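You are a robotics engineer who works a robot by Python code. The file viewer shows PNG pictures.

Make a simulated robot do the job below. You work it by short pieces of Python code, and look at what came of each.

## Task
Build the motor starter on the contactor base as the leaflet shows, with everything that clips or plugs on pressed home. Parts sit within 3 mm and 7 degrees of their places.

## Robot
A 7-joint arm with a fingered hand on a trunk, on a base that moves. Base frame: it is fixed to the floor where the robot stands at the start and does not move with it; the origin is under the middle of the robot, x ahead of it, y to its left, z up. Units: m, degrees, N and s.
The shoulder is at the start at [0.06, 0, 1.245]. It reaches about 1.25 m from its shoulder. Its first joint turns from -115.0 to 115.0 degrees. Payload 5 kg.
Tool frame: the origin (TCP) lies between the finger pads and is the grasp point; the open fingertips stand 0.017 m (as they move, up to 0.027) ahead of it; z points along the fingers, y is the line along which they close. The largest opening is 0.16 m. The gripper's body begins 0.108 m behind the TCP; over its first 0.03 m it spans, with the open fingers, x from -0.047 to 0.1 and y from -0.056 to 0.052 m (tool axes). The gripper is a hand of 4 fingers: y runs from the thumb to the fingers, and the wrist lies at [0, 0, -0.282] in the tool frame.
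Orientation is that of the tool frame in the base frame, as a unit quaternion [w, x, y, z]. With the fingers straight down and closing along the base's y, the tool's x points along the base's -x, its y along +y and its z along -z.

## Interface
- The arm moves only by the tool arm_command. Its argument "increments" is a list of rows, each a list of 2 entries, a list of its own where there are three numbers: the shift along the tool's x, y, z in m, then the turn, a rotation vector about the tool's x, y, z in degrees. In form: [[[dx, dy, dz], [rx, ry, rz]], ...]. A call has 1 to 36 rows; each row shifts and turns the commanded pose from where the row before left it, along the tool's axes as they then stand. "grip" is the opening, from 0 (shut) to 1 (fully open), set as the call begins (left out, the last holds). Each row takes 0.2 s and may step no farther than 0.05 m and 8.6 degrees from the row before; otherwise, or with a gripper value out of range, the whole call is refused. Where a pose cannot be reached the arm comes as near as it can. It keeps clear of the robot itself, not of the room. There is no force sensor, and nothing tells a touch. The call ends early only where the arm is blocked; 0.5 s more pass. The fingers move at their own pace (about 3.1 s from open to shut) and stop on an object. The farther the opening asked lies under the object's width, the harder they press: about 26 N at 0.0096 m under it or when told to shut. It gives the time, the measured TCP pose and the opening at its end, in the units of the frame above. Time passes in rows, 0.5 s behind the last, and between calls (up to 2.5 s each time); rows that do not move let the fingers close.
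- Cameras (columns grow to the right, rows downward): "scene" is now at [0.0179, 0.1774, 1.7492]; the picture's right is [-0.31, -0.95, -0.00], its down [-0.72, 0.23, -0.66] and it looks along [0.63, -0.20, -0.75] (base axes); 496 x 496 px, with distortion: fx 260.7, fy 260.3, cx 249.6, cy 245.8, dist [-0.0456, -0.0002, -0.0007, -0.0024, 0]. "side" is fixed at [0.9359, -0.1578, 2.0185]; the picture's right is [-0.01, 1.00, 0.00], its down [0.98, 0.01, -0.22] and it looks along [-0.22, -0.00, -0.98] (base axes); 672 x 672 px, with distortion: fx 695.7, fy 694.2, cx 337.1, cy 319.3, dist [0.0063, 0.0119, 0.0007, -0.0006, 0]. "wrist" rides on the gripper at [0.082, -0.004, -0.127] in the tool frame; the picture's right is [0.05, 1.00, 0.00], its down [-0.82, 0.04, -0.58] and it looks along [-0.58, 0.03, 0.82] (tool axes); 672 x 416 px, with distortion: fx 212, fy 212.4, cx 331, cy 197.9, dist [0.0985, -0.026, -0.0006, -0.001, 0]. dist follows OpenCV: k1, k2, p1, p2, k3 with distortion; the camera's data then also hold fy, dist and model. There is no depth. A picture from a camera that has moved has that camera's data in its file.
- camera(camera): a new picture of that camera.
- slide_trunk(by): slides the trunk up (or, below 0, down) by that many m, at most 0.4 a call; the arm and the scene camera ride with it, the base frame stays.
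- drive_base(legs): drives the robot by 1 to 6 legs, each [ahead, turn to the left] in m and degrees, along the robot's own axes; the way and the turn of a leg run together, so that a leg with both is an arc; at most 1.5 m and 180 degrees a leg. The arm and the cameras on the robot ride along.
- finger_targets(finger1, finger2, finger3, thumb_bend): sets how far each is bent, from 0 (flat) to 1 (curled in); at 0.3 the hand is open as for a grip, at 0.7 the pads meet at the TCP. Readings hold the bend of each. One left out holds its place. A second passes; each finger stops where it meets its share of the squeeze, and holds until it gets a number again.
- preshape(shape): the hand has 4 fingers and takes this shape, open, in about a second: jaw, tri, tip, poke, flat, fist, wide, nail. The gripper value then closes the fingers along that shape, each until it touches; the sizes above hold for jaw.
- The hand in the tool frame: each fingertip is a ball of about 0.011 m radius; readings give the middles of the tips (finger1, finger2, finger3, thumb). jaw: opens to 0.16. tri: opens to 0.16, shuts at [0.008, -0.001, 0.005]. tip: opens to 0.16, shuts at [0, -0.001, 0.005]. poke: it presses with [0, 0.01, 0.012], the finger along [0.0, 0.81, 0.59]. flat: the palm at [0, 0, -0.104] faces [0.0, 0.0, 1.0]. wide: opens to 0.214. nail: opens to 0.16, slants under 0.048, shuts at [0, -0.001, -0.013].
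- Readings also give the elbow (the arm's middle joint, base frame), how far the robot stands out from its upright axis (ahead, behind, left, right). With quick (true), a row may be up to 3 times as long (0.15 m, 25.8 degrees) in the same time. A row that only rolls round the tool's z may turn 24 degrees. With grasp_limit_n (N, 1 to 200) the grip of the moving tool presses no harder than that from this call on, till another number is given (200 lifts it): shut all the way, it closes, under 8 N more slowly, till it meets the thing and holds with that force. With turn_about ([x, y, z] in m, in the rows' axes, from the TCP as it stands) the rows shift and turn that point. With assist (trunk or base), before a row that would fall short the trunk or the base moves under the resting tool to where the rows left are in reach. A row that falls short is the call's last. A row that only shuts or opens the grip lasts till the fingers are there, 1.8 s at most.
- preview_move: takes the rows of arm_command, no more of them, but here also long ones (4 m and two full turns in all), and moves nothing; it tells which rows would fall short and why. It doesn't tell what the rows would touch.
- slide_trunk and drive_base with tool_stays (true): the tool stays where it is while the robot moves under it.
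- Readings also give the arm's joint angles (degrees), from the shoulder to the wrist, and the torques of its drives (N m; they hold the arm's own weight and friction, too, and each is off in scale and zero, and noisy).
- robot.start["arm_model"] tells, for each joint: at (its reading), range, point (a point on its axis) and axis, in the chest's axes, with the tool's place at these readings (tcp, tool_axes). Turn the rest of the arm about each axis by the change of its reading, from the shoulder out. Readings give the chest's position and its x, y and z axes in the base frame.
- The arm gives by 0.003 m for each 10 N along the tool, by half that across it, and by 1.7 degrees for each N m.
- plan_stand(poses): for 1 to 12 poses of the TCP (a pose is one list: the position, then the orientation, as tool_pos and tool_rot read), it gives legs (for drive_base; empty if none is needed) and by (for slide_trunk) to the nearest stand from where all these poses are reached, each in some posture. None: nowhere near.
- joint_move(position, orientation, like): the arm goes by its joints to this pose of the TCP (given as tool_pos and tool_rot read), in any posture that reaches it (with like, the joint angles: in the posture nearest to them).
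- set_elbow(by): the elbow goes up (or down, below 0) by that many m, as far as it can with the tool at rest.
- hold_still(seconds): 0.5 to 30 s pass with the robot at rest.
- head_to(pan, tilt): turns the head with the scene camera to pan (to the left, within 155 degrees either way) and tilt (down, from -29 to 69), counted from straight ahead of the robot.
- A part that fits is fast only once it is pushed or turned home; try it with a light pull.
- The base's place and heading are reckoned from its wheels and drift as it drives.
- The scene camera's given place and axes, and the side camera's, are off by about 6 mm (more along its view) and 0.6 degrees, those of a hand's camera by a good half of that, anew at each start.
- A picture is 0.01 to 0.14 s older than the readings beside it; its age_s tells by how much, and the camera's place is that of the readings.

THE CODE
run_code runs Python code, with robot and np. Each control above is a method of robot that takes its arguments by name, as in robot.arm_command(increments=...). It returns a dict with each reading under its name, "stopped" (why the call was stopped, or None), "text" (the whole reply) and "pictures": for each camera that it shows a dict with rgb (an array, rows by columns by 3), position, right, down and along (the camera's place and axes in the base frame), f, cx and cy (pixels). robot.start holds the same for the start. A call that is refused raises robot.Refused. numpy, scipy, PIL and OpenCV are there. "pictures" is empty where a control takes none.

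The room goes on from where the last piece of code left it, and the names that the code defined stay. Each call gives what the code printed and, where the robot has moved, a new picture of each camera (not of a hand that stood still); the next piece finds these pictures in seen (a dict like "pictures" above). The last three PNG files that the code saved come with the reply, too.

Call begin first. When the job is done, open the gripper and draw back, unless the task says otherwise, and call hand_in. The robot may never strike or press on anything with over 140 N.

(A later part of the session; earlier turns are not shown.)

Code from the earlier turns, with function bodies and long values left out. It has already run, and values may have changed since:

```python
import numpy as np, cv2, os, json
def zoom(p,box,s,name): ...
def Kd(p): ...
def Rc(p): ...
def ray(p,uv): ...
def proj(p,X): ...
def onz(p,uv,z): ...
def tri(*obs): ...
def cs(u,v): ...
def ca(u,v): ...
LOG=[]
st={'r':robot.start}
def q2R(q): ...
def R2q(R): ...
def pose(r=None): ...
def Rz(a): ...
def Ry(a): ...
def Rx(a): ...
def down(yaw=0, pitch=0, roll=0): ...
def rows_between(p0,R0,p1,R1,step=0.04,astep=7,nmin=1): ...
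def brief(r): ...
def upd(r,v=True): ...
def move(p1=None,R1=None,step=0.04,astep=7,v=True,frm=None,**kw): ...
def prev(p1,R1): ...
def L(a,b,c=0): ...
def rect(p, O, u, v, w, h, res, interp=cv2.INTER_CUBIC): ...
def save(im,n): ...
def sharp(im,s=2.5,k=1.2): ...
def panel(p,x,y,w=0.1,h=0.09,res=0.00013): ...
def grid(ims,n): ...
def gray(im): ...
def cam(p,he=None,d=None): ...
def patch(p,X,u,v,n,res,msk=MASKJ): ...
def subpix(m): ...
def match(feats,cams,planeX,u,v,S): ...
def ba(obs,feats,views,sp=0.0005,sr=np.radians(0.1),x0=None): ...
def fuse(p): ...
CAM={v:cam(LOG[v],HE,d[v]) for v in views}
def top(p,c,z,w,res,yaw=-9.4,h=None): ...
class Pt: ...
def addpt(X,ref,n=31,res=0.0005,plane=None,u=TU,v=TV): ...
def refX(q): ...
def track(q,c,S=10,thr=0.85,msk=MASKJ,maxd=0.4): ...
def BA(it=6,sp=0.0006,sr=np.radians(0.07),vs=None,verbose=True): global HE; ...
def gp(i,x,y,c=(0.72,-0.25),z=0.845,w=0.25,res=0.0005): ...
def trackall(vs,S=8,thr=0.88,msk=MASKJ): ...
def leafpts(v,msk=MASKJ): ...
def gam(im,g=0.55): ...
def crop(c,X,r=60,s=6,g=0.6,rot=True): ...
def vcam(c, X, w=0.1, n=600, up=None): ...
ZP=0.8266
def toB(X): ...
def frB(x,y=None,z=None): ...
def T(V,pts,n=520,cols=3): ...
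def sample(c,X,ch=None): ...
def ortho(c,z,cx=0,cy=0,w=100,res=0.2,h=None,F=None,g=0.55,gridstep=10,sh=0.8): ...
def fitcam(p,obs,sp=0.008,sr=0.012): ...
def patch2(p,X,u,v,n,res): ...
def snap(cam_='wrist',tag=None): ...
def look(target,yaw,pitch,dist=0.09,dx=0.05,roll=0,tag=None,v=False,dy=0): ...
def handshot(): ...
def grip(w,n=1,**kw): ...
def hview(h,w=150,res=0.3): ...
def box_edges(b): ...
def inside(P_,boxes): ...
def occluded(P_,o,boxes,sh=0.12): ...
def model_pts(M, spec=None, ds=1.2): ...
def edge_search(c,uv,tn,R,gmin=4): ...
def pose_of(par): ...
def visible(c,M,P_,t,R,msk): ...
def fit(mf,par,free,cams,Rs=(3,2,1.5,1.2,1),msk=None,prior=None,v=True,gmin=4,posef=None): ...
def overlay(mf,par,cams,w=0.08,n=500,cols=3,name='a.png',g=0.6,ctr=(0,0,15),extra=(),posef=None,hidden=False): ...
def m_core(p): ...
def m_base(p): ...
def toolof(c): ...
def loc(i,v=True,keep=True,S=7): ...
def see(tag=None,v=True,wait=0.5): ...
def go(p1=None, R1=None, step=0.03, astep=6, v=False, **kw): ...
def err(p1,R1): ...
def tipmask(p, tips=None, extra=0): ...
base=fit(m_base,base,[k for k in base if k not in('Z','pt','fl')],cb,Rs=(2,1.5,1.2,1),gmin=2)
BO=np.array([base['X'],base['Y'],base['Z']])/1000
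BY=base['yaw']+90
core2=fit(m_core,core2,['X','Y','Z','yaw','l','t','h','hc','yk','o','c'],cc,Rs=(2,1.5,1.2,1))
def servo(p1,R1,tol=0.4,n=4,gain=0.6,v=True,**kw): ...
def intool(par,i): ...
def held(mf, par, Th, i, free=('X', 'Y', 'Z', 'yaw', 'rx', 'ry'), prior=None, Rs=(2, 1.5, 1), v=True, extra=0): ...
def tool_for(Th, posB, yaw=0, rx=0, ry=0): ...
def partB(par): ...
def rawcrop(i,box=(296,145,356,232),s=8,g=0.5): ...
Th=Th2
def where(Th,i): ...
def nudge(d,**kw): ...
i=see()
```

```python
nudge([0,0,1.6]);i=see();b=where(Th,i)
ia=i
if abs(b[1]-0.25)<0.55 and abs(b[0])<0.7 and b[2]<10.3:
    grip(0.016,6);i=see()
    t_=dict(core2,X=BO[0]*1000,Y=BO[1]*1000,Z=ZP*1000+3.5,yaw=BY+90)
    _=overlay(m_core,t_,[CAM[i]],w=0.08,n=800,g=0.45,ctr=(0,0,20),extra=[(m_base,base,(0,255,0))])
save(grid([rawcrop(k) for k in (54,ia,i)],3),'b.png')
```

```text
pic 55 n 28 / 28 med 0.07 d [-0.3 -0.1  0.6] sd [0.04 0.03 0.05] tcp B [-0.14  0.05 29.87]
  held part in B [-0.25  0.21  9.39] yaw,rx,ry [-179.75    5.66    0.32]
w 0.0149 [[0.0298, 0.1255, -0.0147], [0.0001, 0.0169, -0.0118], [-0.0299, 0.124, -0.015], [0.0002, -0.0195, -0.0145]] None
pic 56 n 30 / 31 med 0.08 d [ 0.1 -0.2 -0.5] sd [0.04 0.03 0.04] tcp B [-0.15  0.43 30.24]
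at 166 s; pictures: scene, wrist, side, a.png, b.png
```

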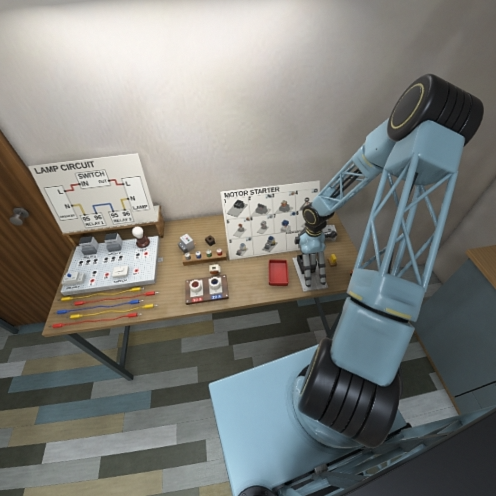

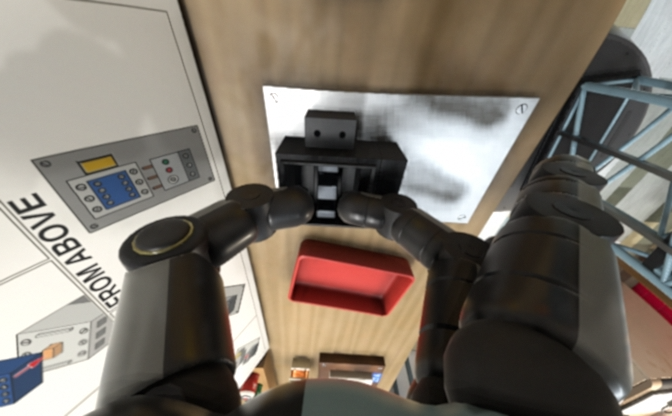

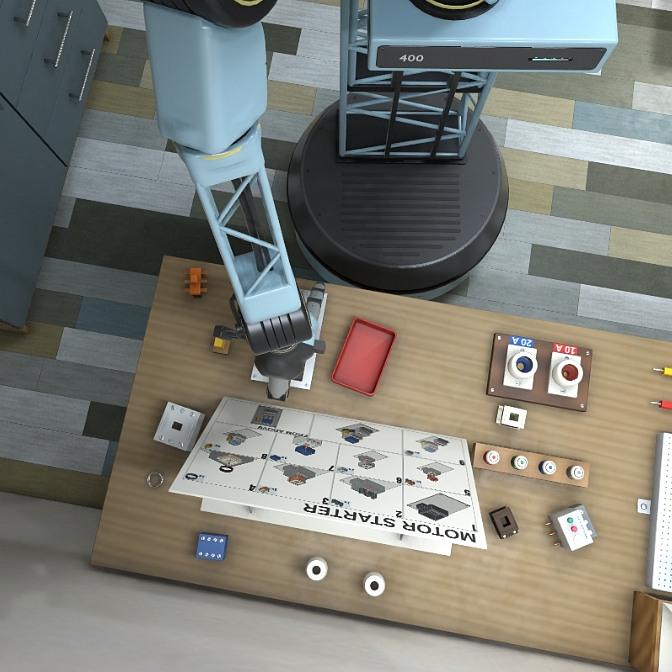

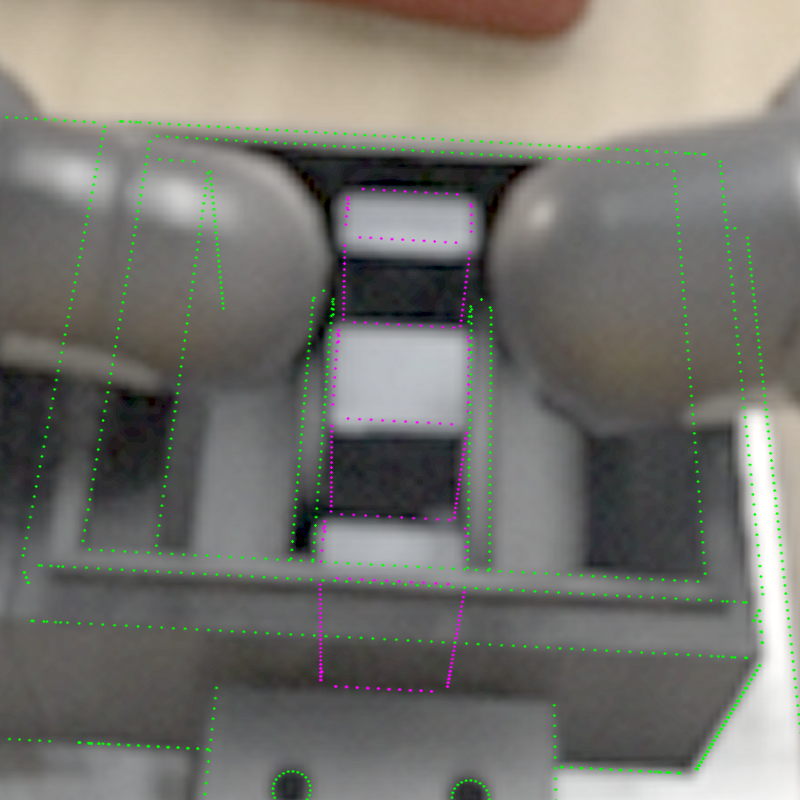

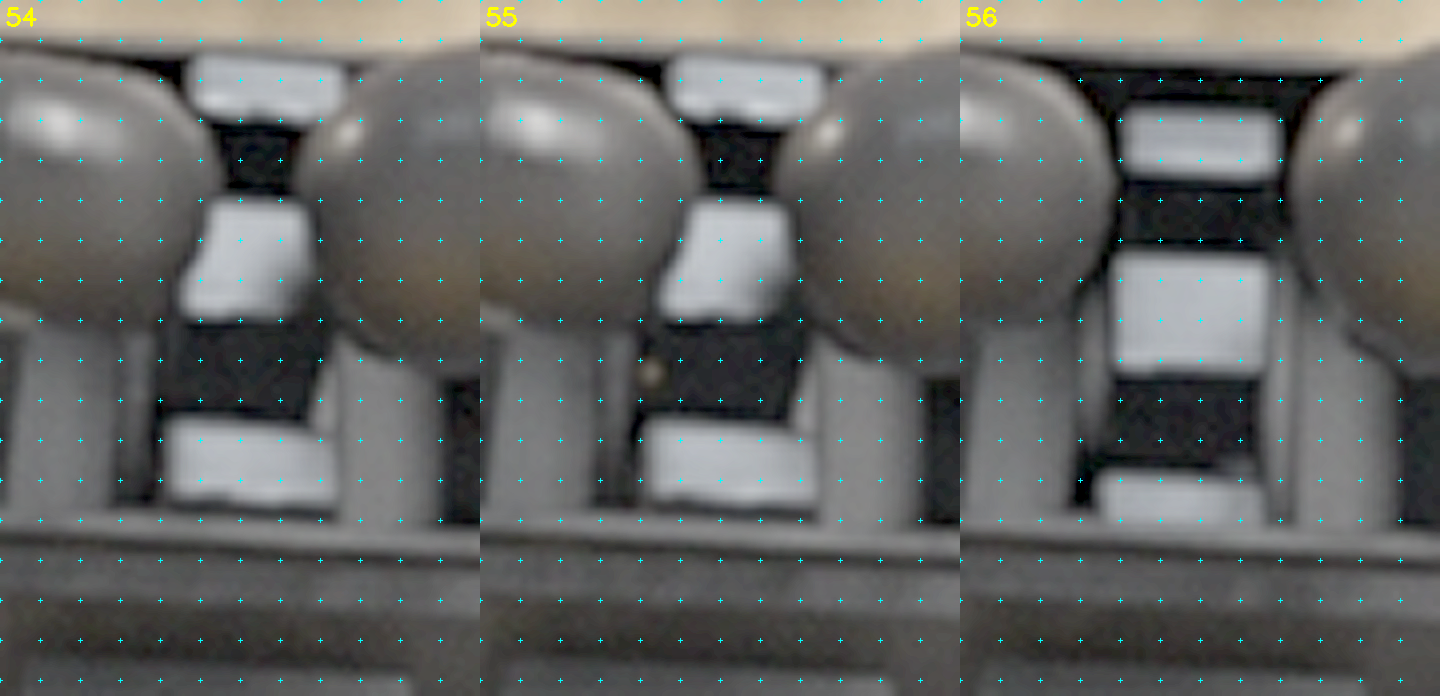

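```python
nudge([0,0,30],step=0.01);grip(0.06,5)
def lookB(target,yaw,pitch,dist,dx,roll=0,dy=0,tag=None,**kw):
    R=down(BY+yaw,pitch,roll);p=frB(*target)-R@np.array([dx,dy,dist])/1000
    go(p,R,**kw);return see(tag=tag)
V=[lookB((0,0,30),90,0,50,70),lookB((0,0,30),45,10,60,20),lookB((0,0,30),0,10,60,30)]
cc=[tipmask(k) for k in V]
def m_core_in(p):
    M=m_core(p);M['occ']=[(-40,-23.6,-40,40,-10,30.5),(23.6,40,-40,40,-10,30.5),(-40,40,21,40,-10,27),(-40,40,-40,-27,-10,30.5),(-40,40,-40,40,-10,9)];return M
coreF=fit(m_core_in,dict(t_,l=45.5,t=13.5),['X','Y','Z','yaw','rx','ry','l','t','c','o'],cc,Rs=(2,1.5,1));partB(coreF)
_=overlay(m_core_in,coreF,cc,w=0.08,n=530,g=0.45,ctr=(0,0,20))
```

```text
w 0.0601 [[0.0298, 0.1255, -0.0147], [-0.0003, 0.0395, -0.002], [-0.0297, 0.1253, -0.0153], [0.0004, -0.0428, -0.0049]] None
pic 57 n 28 / 28 med 0.09 d [ 0.5 -0.6 -0.2] sd [0.06 0.04 0.07] tcp B [-70.22  -0.11  80.07]
pic 58 n 72 / 74 med 0.08 d [0.2 0.7 0.5] sd [0.06 0.05 0.08] tcp B [-6.05  6.46 91.44]
pic 59 n 63 / 64 med 0.09 d [ 1.5 -0.2  0.4] sd [0.05 0.07 0.11] tcp B [-0.63 19.1  94.41]
X=761.92(0.28) Y=-242.82(0.15) Z=829.76(0.18) yaw=80.88(0.20) rx=-2.89(0.67) ry=-0.01(0.41) l=44.69(0.14) t=13.00(0.10) c=10.93(0.11) o=6.08(0.10)
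  res [(80, 0.2), (143, 0.25), (174, 0.3)]
  part in B [0.44 1.21 3.16] yaw,rx,ry [179.98  -2.89  -0.01]
at 175 s; pictures: scene, wrist, side, a.png
```

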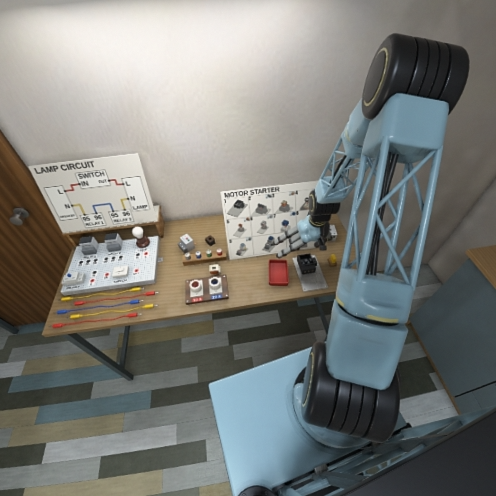

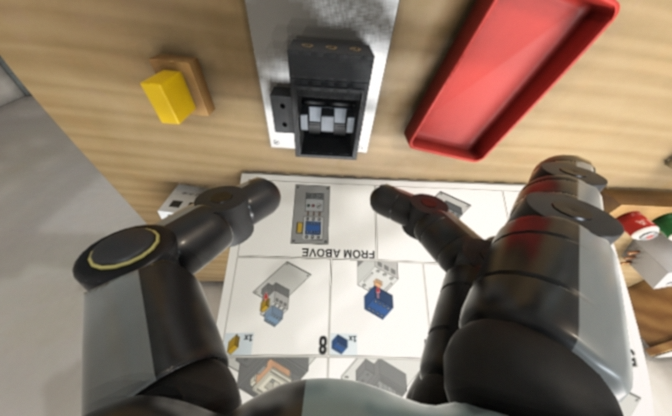

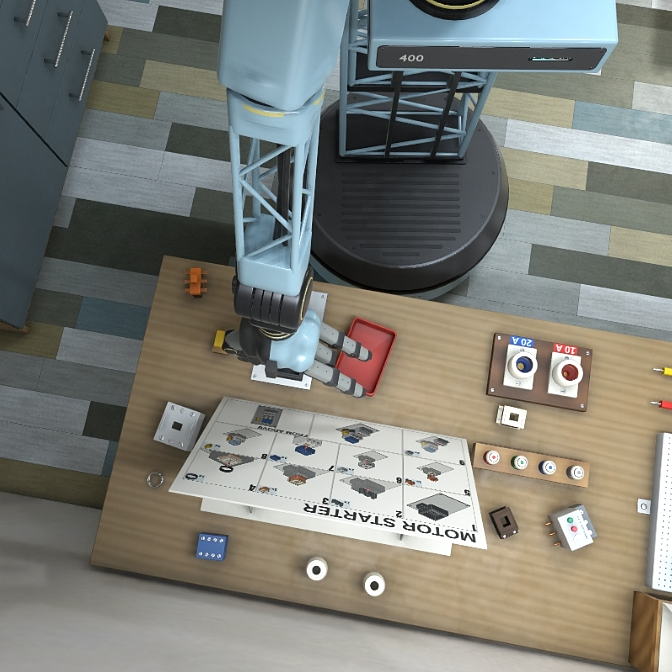

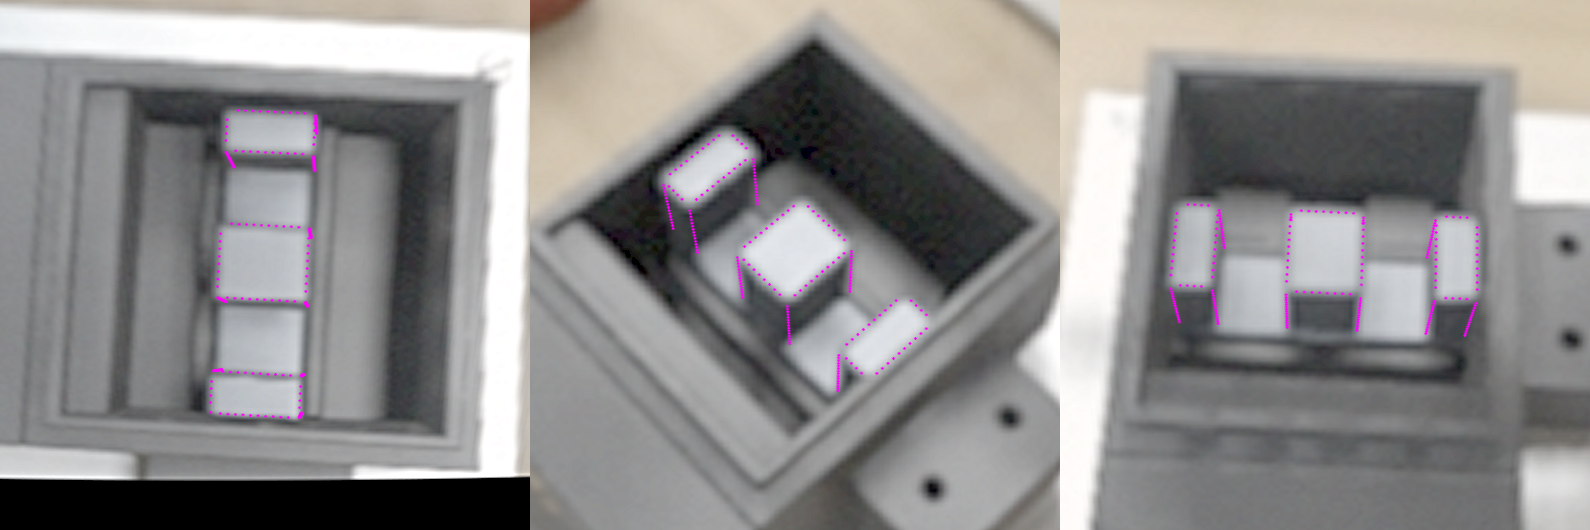

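```python
go(frB(0,0,150),down(BY));go(frB(-380,20,160),down(BY))
CB=(-389,32,20)
V=[lookB(CB,0,0,85,60),lookB(CB,0,30,95,10),lookB(CB,50,20,95,10),lookB(CB,90,10,95,10),lookB(CB,-40,20,100,10),lookB(CB,-80,15,110,0)]
V_coil=V
save(grid([LOG[i]['rgb'][::-1,::-1] for i in V],2),'a.png')
VC=[vcam(CAM[i],frB(-389,32,12),0.08,520) for i in V]
save(grid([sharp(gam(q['rgb'],1.0),5,0.8) for q in VC],3),'b.png')
```

```text
pic 60 n 32 / 32 med 0.08 d [ 0.1 -0.1 -0.3] sd [0.11 0.07 0.14] tcp B [-387.41   90.09  107.73]
pic 61 n 40 / 41 med 0.09 d [-0.3 -0.1  0.1] sd [0.14 0.08 0.19] tcp B [-389.92   -6.17  106.53]
pic 62 n 17 / 18 med 0.17 d [-0.7 -0.8 -0.2] sd [0.15 0.12 0.16] tcp B [-370.11   17.69  112.49]
pic 63 n 0 / 0 med 0.00 d [0. 0. 0.] sd [0.6 0.6 0.6] tcp B [-382.4    32.24  115.07]
pic 64 n 48 / 49 med 0.08 d [ 0.  -0.2 -0.5] sd [0.16 0.13 0.18] tcp B [-405.43   12.81  117.48]
pic 65 n 37 / 37 med 0.14 d [ 0.  -0.6 -0.6] sd [0.17 0.18 0.19] tcp B [-416.75   26.62  126.29]
at 196 s; pictures: scene, wrist, side, a.png, b.png
```

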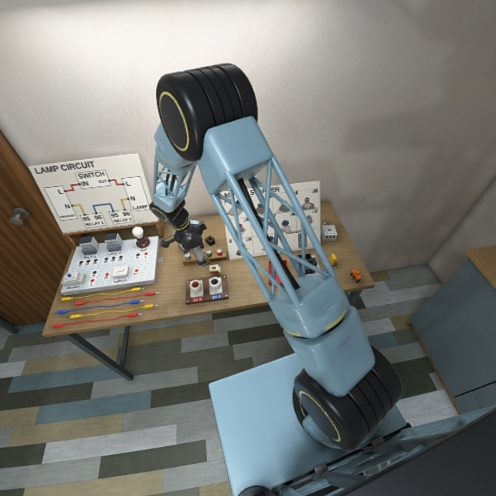

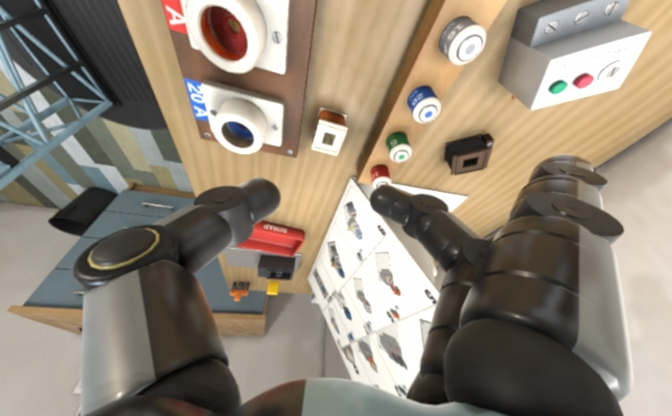

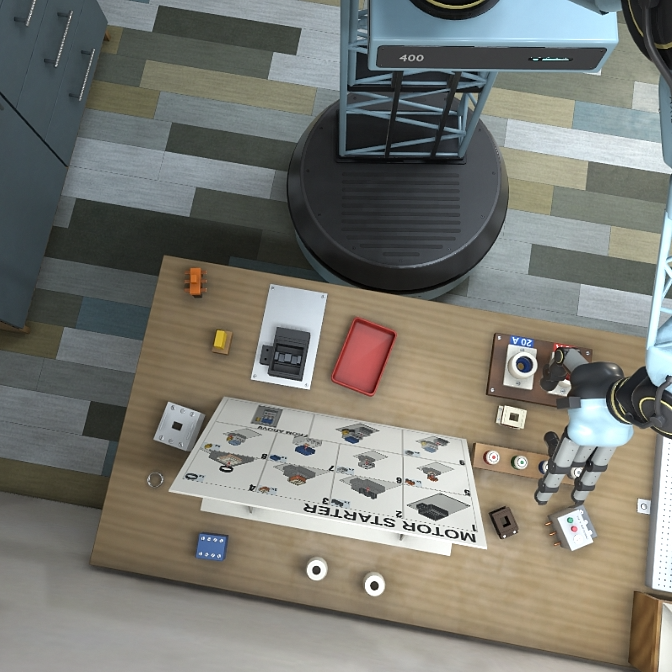

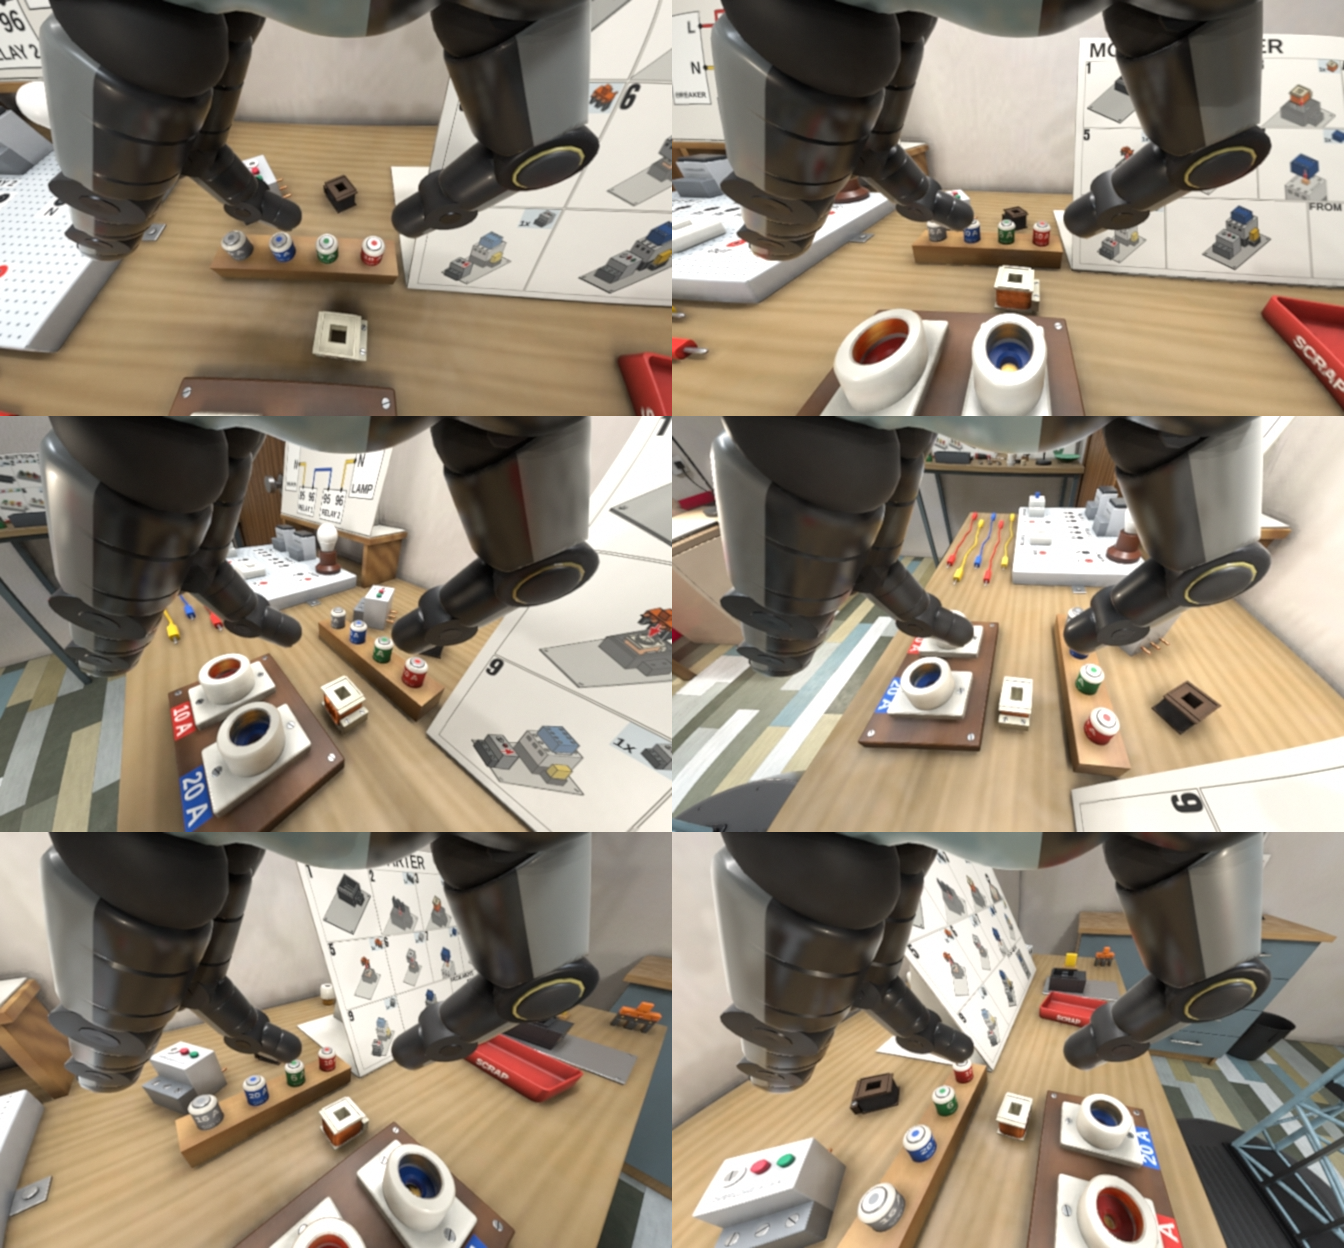

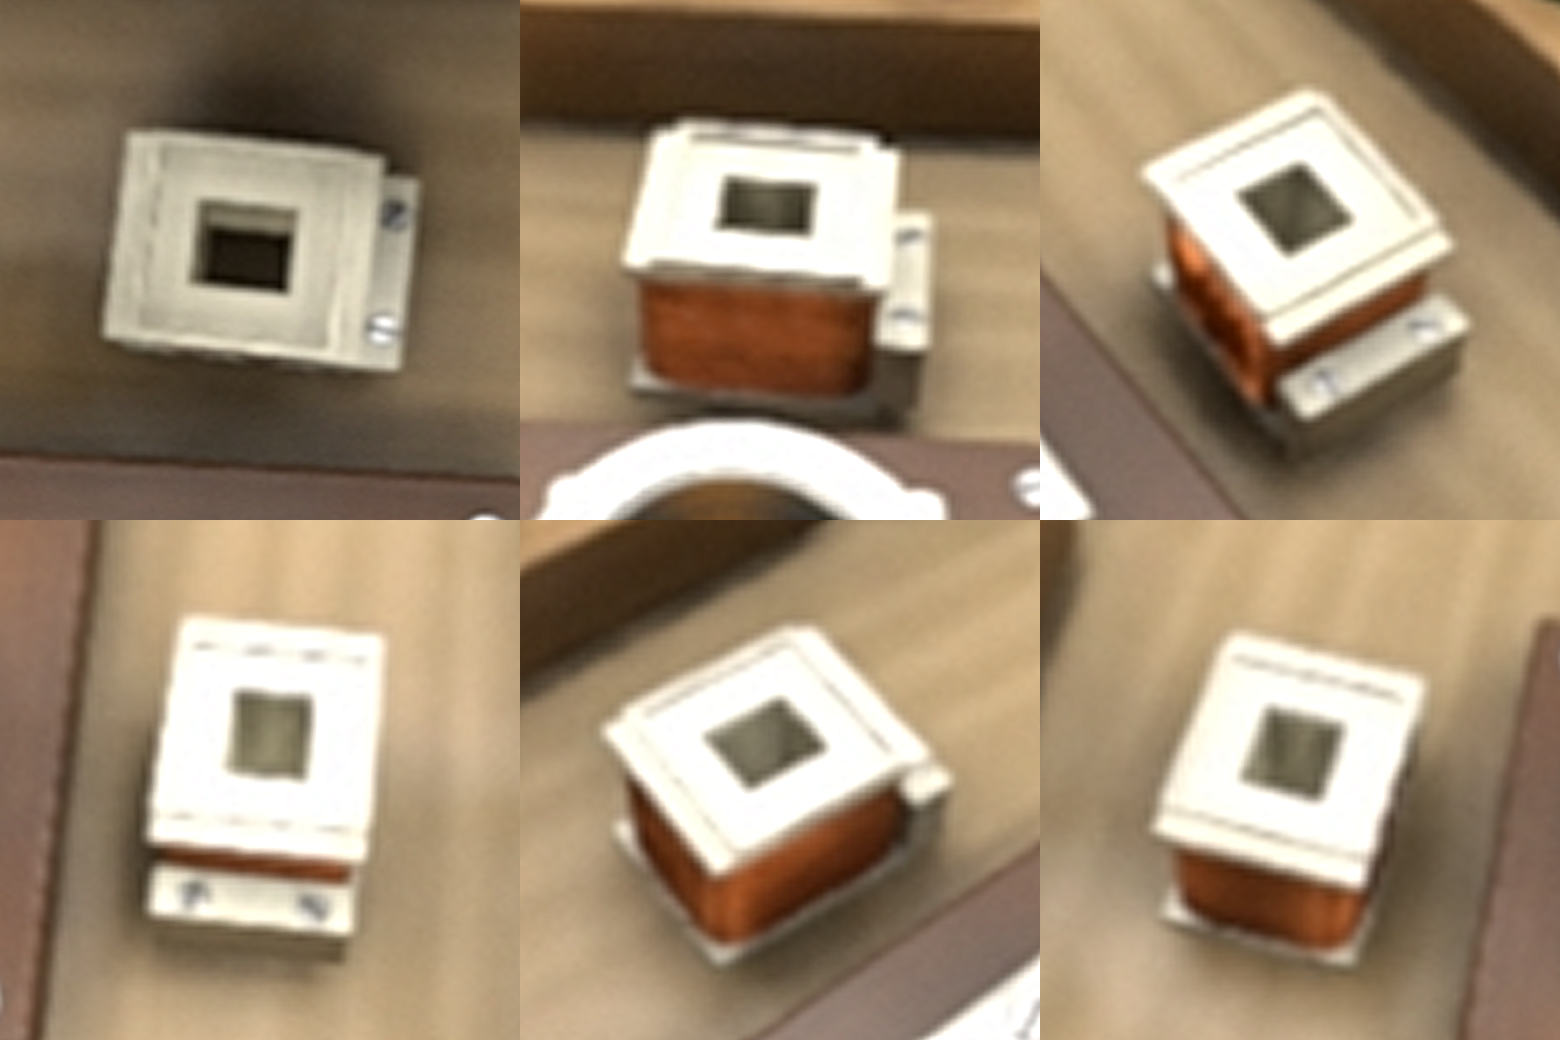

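```python
def m_coil(p):
    a,b,h,hx,hy,ft=p['a'],p['b'],p['h'],p['hx'],p['hy'],p['ft']
    def ring(a,b,z0,z1): return [(-a,-hx,-b,b,z0,z1),(hx,a,-b,b,z0,z1),(-a,a,-b,-hy,z0,z1),(-a,a,hy,b,z0,z1)]
    bx=ring(a,b,h-ft,h)+[(-a,a,-b,b,0,ft),(-p['tx'],p['tx'],p['t0'],p['t1'],0,p['tz'])]
    return dict(boxes=bx,occ=ring(a-1.8,b-1.8,0,h)+ring(a-0.2,14.5,h-1,h+p.get('rh',1.5))[:0])
Xc=frB(-389,32,-5)*1000
coil=dict(X=Xc[0],Y=Xc[1],Z=821.5,yaw=BY-180,rx=0,ry=0,a=15,b=18,h=29,hx=6.3,hy=7.3,ft=2,tx=15,t0=17,t1=25,tz=17)
for k in V_coil: 
    if k!=63: pass
cc=[CAM[k] for k in V_coil if k!=63]
coil=fit(m_coil,coil,['X','Y','yaw','h'],cc,Rs=(5,4,3))
coil=fit(m_coil,coil,['X','Y','yaw','a','b','h','hx','hy','tx','t0','t1','tz','ft'],cc,Rs=(3,2,1.5,1.2,1))
partB(coil)
_=overlay(m_coil,coil,[CAM[k] for k in V_coil],w=0.07,n=530,g=1.0,ctr=(0,0,16))
```

```text
X=855.10(0.02) Y=138.68(0.02) yaw=-192.48(0.09) h=28.23(0.05)
  res [(399, 0.77), (443, 0.82), (468, 0.76), (461, 0.72), (441, 0.76)]
X=855.31(0.13) Y=138.71(0.20) yaw=-192.75(0.28) a=15.46(0.24) b=18.88(0.21) h=28.22(5.00) hx=6.30(5.00) hy=7.30(5.00) tx=14.73(0.11) t0=17.59(0.23) t1=25.29(0.21) tz=14.78(0.17) ft=2.01(5.00)
  res [(32, 0.1), (72, 0.14), (99, 0.19), (37, 0.25), (38, 0.57)]
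  part in B [-391.06   33.04   -5.1 ] yaw,rx,ry [-93.64   0.     0.  ]
at 196 s; pictures: a.png
```

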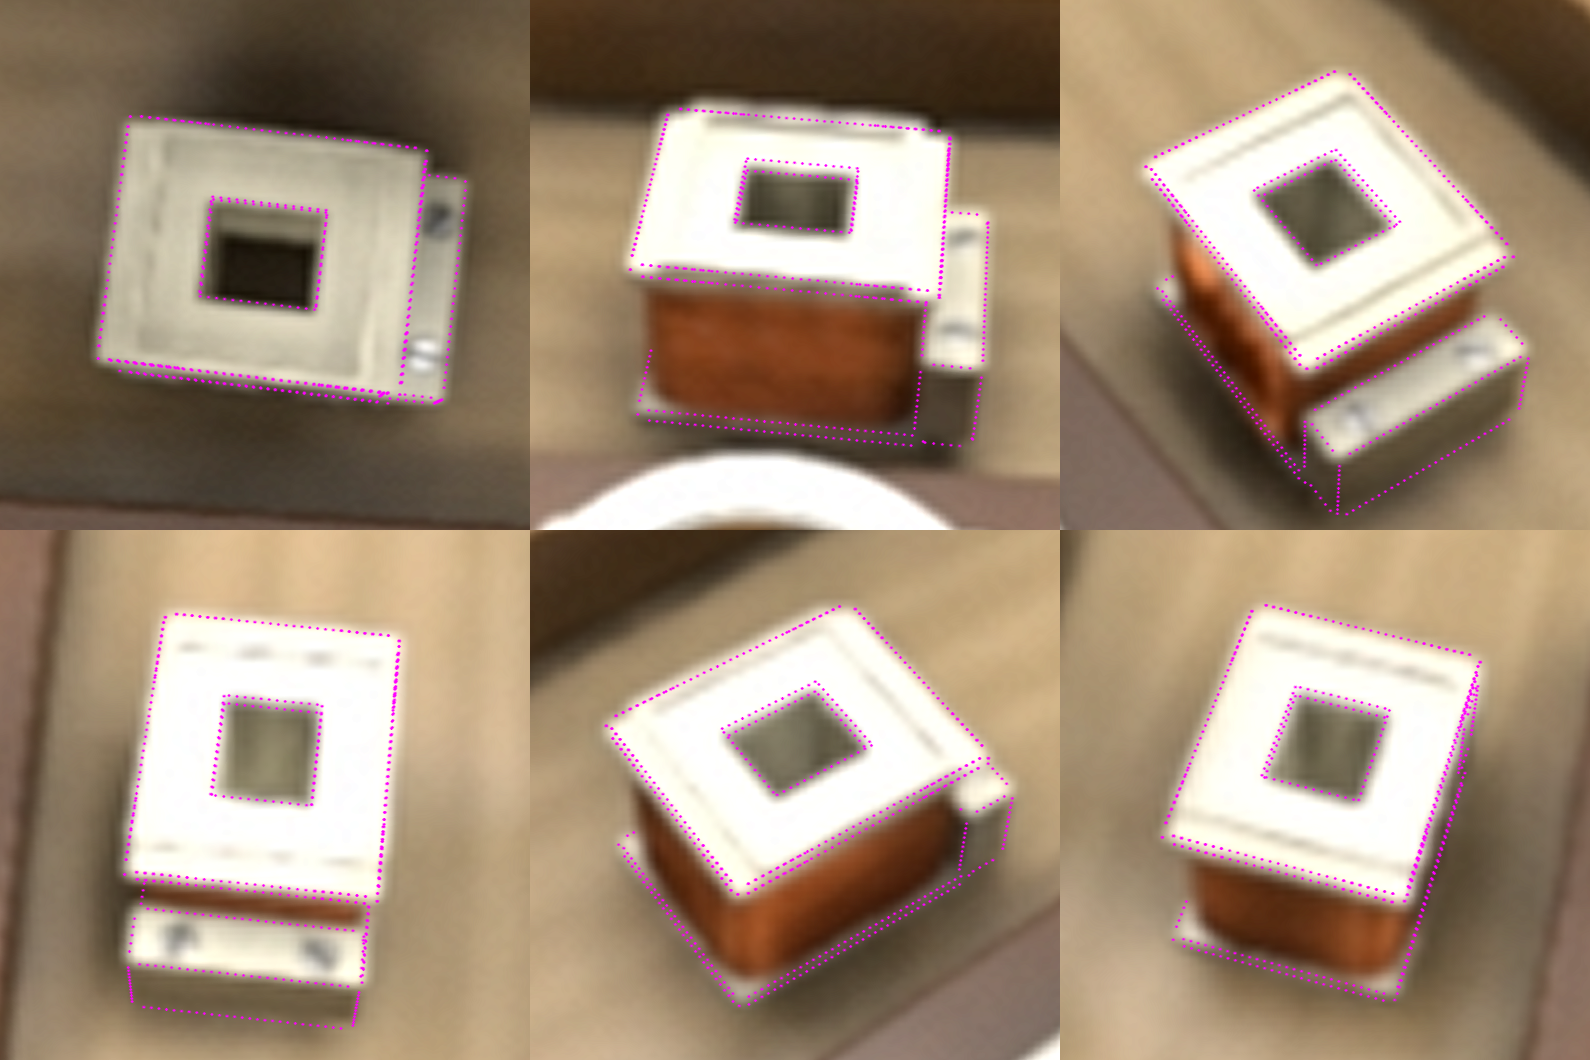

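```python
M=m_coil(coil);P_,D,spec=model_pts(M);t,R=pose_of(coil);c=cc[0]
ok,uv,W=visible(c,M,P_,t,R,None);print(len(P_),ok.sum())
tn=proj(c,W[ok]+D[ok]@R.T*1e-4)-uv[ok];l_=np.linalg.norm(tn,axis=1);print(l_.min(),l_.max())
m,nn,w=edge_search(c,uv[ok],tn/l_[:,None],1.0);print((w>0).sum())
q=fit(m_coil,coil,['X','Y','yaw','a','b','h','hx','hy','tx','t0','t1','tz'],cc,Rs=(1.5,))
q=fit(m_coil,q,['X','Y','yaw','a','b','h','hx','hy','tx','t0','t1','tz'],cc,Rs=(1.2,1))
```

```text
688 423
0.008359790211462348 0.15707279663196755
418
X=855.22(0.03) Y=138.93(0.02) yaw=-192.71(0.09) a=15.66(0.03) b=18.93(0.03) h=27.96(0.06) hx=6.37(0.05) hy=7.22(0.05) tx=14.63(0.09) t0=17.80(0.10) t1=25.48(0.06) tz=14.81(0.15)
  res [(394, 0.19), (436, 0.37), (454, 0.39), (438, 0.46), (434, 0.29)]
X=855.21(0.03) Y=138.93(0.03) yaw=-192.74(0.10) a=15.74(0.03) b=19.06(0.03) h=27.56(0.06) hx=6.37(0.06) hy=7.19(0.05) tx=14.64(0.10) t0=17.78(0.11) t1=25.49(0.07) tz=14.79(0.16)
  res [(368, 0.17), (431, 0.24), (459, 0.4), (417, 0.41), (434, 0.21)]
at 196 s; pictures: none, as the robot has not moved
```

```python
coil=q
go(frB(-391,33,130),down(BY-3.6))
upd(robot.preshape(shape='tip'),False);grip(0.052,10,grasp_limit_n=10)
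Rg=down(coil['yaw']+180,0,0)@Rx(0)
# roll so that both ball centres are level
for sgn in (1,-1):
    R_=Rg@Rx(1.6*sgn)
    if abs((R_@np.array([0,0.03,0.0057]))[2]-(R_@np.array([0,-0.0316,0.004]))[2])<0.0005: Rg2=R_;LEV=sgn
print(LEV)
def grasp_pose(par,zpart,R,off=(0,0)):
    t,Rp=pose_of(par);return t+Rp@np.array([off[0],off[1],zpart])/1000-R@np.array([0,0.0002,0.00485])
pg=grasp_pose(coil,26.7,Rg2)
go(pg+[0,0,0.035],Rg2);i=see()
t_=fit(m_coil,coil,['X','Y','yaw'],[tipmask(i)],Rs=(3,2,1.5,1))
_=overlay(m_coil,t_,[CAM[i]],w=0.09,n=700,g=0.9,ctr=(0,0,20))
```

```text
w 0.0519 [[0.0301, 0.1248, -0.0148], [0.0, 0.036, 0.0061], [-0.0296, 0.1227, -0.013], [0.0009, -0.0395, 0.004]] None
-1
pic 66 n 14 / 14 med 0.06 d [-0.6 -0.4  0.3] sd [0.27 0.2  0.22] tcp B [-389.86   34.06   61.02]
X=855.60(0.05) Y=138.75(0.05) yaw=-192.71(0.20)
  res [(412, 0.35)]
at 207 s; pictures: scene, wrist, side, a.png
```

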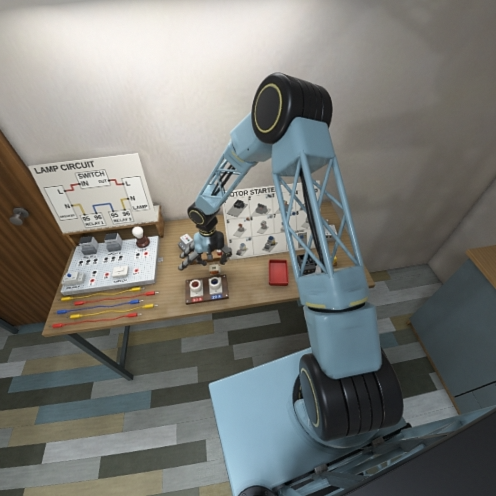

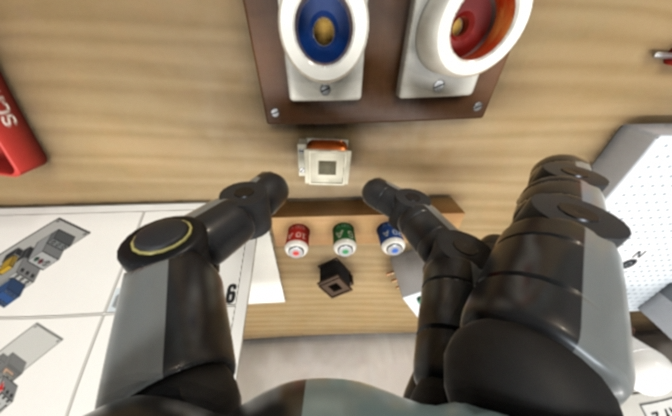

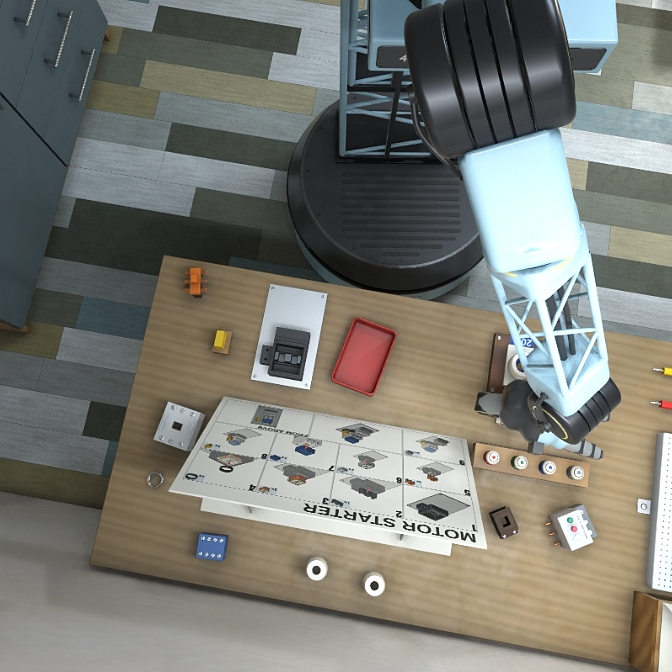

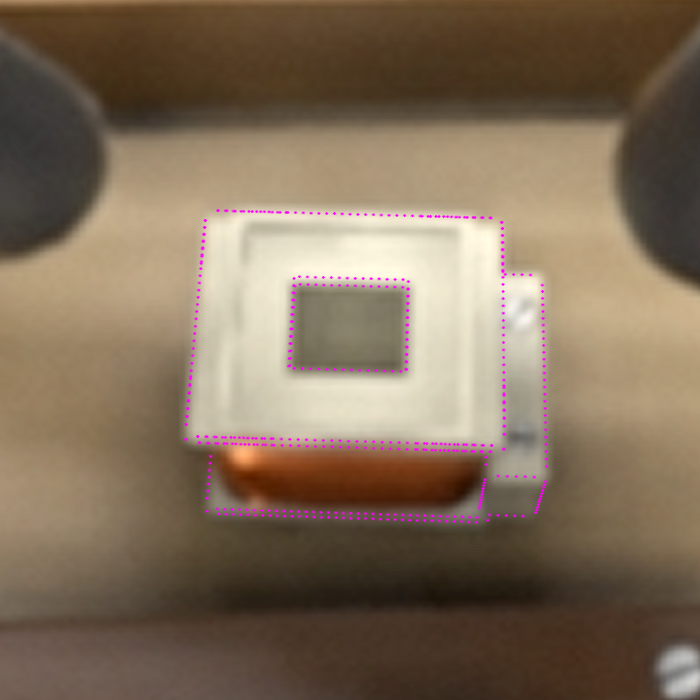

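```python
def m_coil(p):
    a,b,h,hx,hy,ft=p['a'],p['b'],p['h'],p['hx'],p['hy'],p['ft']
    def ring(a,b,hx,hy,z0,z1): return [(-a,-hx,-b,b,z0,z1),(hx,a,-b,b,z0,z1),(-a,a,-b,-hy,z0,z1),(-a,a,hy,b,z0,z1)]
    bx=ring(a,b,hx,hy,h-ft,h)+ring(a,p['fb'],p['fi'],p['fi'],h-1,h+p['rh'])+[(-a,a,-b,b,0,ft),(-p['tx'],p['tx'],p['t0'],p['t1'],0,p['tz'])]
    return dict(boxes=bx,occ=ring(a-1.8,b-1.8,hx,hy,0,h))
cc=[CAM[k] for k in V_coil if k!=63]+[tipmask(66)]
q=dict(coil,fb=15.3,fi=13.3,rh=2,h=27,a=15.3)
q=fit(m_coil,q,['X','Y','yaw','a','b','h','hx','hy','tx','t0','t1','tz','fb','fi','rh'],cc,Rs=(1.5,1.2,1,1))
_=overlay(m_coil,q,cc,w=0.06,n=530,g=1.5,ctr=(0,0,18))
```

```text
X=855.12(0.03) Y=138.89(0.02) yaw=-192.75(0.08) a=15.70(0.03) b=19.04(0.03) h=27.44(0.05) hx=6.35(0.05) hy=7.25(0.04) tx=14.61(0.10) t0=17.76(0.10) t1=25.45(0.06) tz=14.86(0.16) fb=14.50(0.05) fi=14.40(0.05) rh=1.04(0.07)
  res [(477, 0.24), (489, 0.27), (569, 0.24), (546, 0.29), (551, 0.18), (512, 0.34)]
at 207 s; pictures: a.png
```

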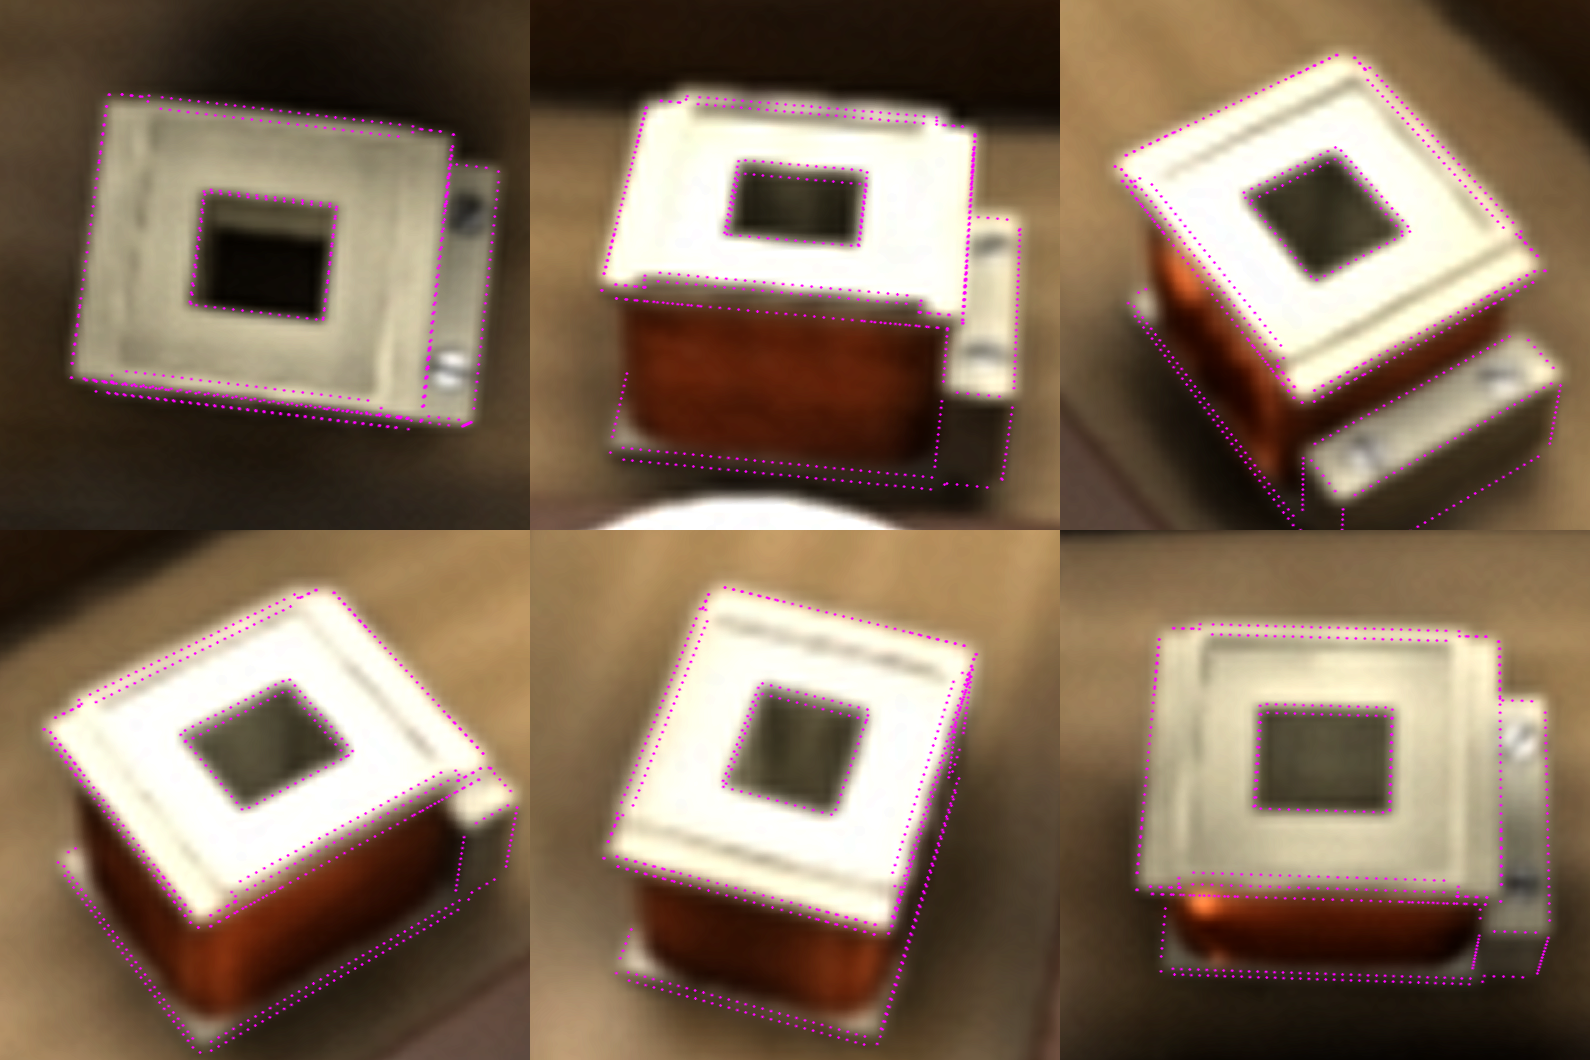

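```python
coil=dict(q,fb=15.5,fi=13.9,rh=1.6,h=27.2,a=15.6)
t_=fit(m_coil,coil,['X','Y','yaw'],[tipmask(66)],Rs=(1.5,1))
pg=grasp_pose(t_,26.0,Rg2)
i=servo(pg,Rg2,tol=0.6,n=3,step=0.008)
t_=fit(m_coil,t_,['X','Y','yaw'],[tipmask(i)],Rs=(2,1.5,1));print(intool(t_,i)[0]*1000)
i0=i
_=overlay(m_coil,t_,[CAM[i]],w=0.09,n=700,g=0.9,ctr=(0,0,20))
```

```text
X=855.22(0.05) Y=138.90(0.04) yaw=-192.78(0.18)
  res [(497, 0.23)]
pic 67   err B mm [-0.66 -1.94  0.32] deg [-0.19  0.12 -0.17]
pic 68   err B mm [-0.54 -0.12 -0.29] deg [0.13 0.05 0.13]
X=855.16(0.04) Y=138.96(0.04) yaw=-192.82(0.16)
  res [(475, 0.24)]
[-0.0138 -1.0344 30.5362]
at 210 s; pictures: scene, wrist, side, a.png
```

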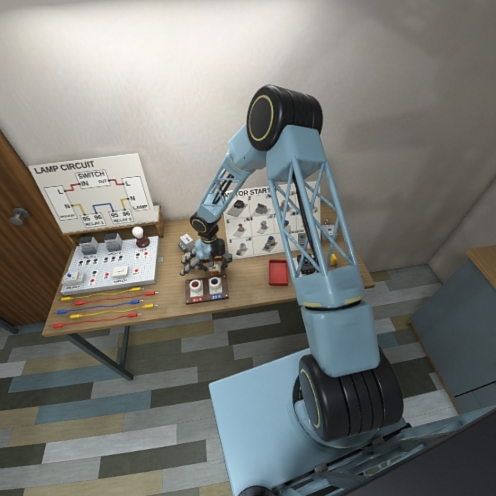

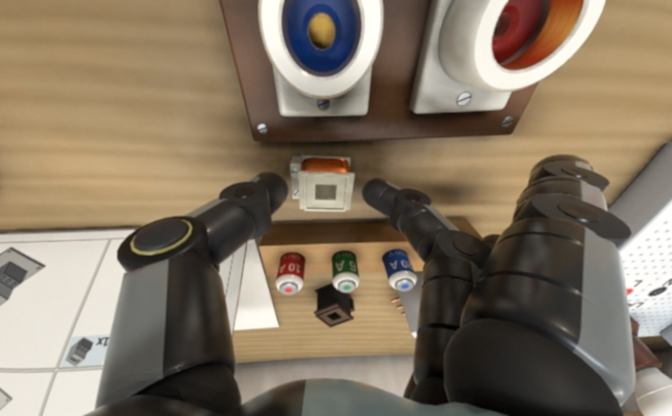

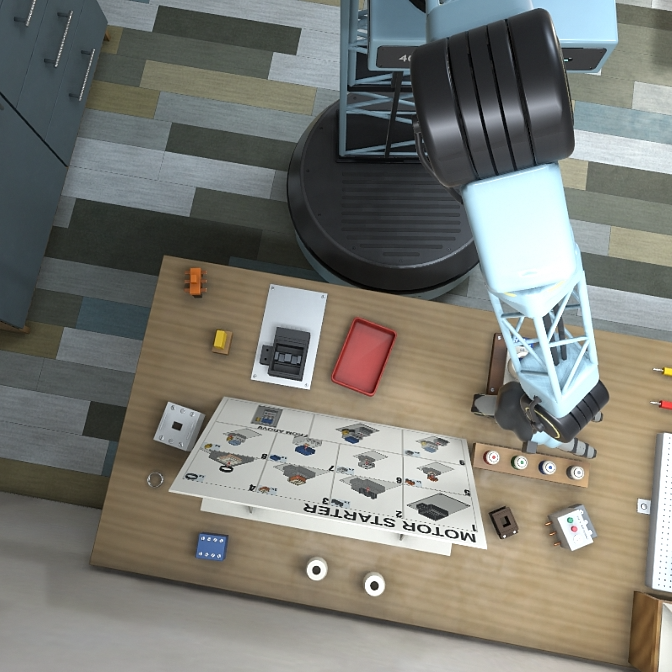

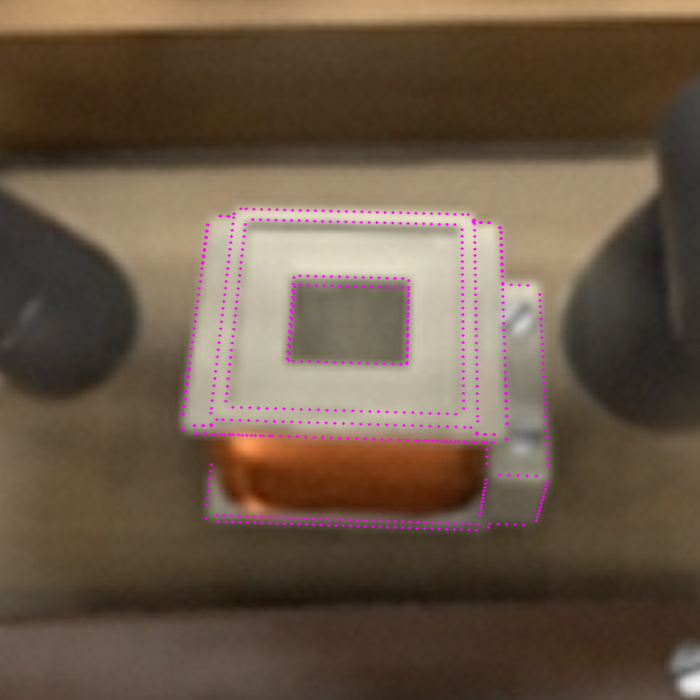

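```python
Th=intool(t_,i0)
grip(0.027,10,grasp_limit_n=10)
i1=see();q1,Th1=held(m_coil,coil,Th,i1,extra=-0.001)
nudge([0,0,8],step=0.003)
upd(robot.hold_still(seconds=3),False)
i2=see();q2,Th2=held(m_coil,coil,Th1,i2,extra=-0.001);partB(q2)
save(np.hstack([overlay(m_coil,q1,[CAM[i1]],w=0.08,n=700,g=0.9,ctr=(0,0,20),name=None),overlay(m_coil,q2,[CAM[i2]],w=0.08,n=700,g=0.9,ctr=(0,0,20),name=None)]),'a.png')
```

```text
w 0.0347 [[0.0299, 0.0941, 0.004], [-0.0001, 0.0251, 0.0061], [-0.0289, 0.0941, 0.0044], [-0.0002, -0.0299, 0.0043]] None
pic 69 n 6 / 6 med 0.18 d [-0.3  0.  -0.6] sd [0.27 0.22 0.21] tcp B [-391.58   32.48   25.32]
X=855.03(0.17) Y=139.30(0.16) Z=821.68(0.24) yaw=167.41(0.25) rx=-0.37(0.37) ry=-0.16(0.23)
  res [(394, 0.27)]
  in tool [-0.11 -0.83 30.22] moved [-0.1   0.2  -0.31] [-0.38  0.18 -0.2 ] w 0.0347
pic 70 n 7 / 7 med 0.10 d [-0.  -0.3 -0.7] sd [0.28 0.21 0.2 ] tcp B [-390.46   33.85   33.75]
X=856.03(0.17) Y=138.03(0.15) Z=830.36(0.24) yaw=167.27(0.24) rx=-0.37(0.36) ry=-0.14(0.22)
  res [(397, 0.28)]
  in tool [ 0.05 -0.84 29.99] moved [ 0.16 -0.01 -0.24] [ 0.03 -0.08  0.15] w 0.0347
  part in B [-390.5    33.86    3.76] yaw,rx,ry [-93.62  -0.37  -0.14]
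at 218 s; pictures: scene, wrist, side, a.png
```

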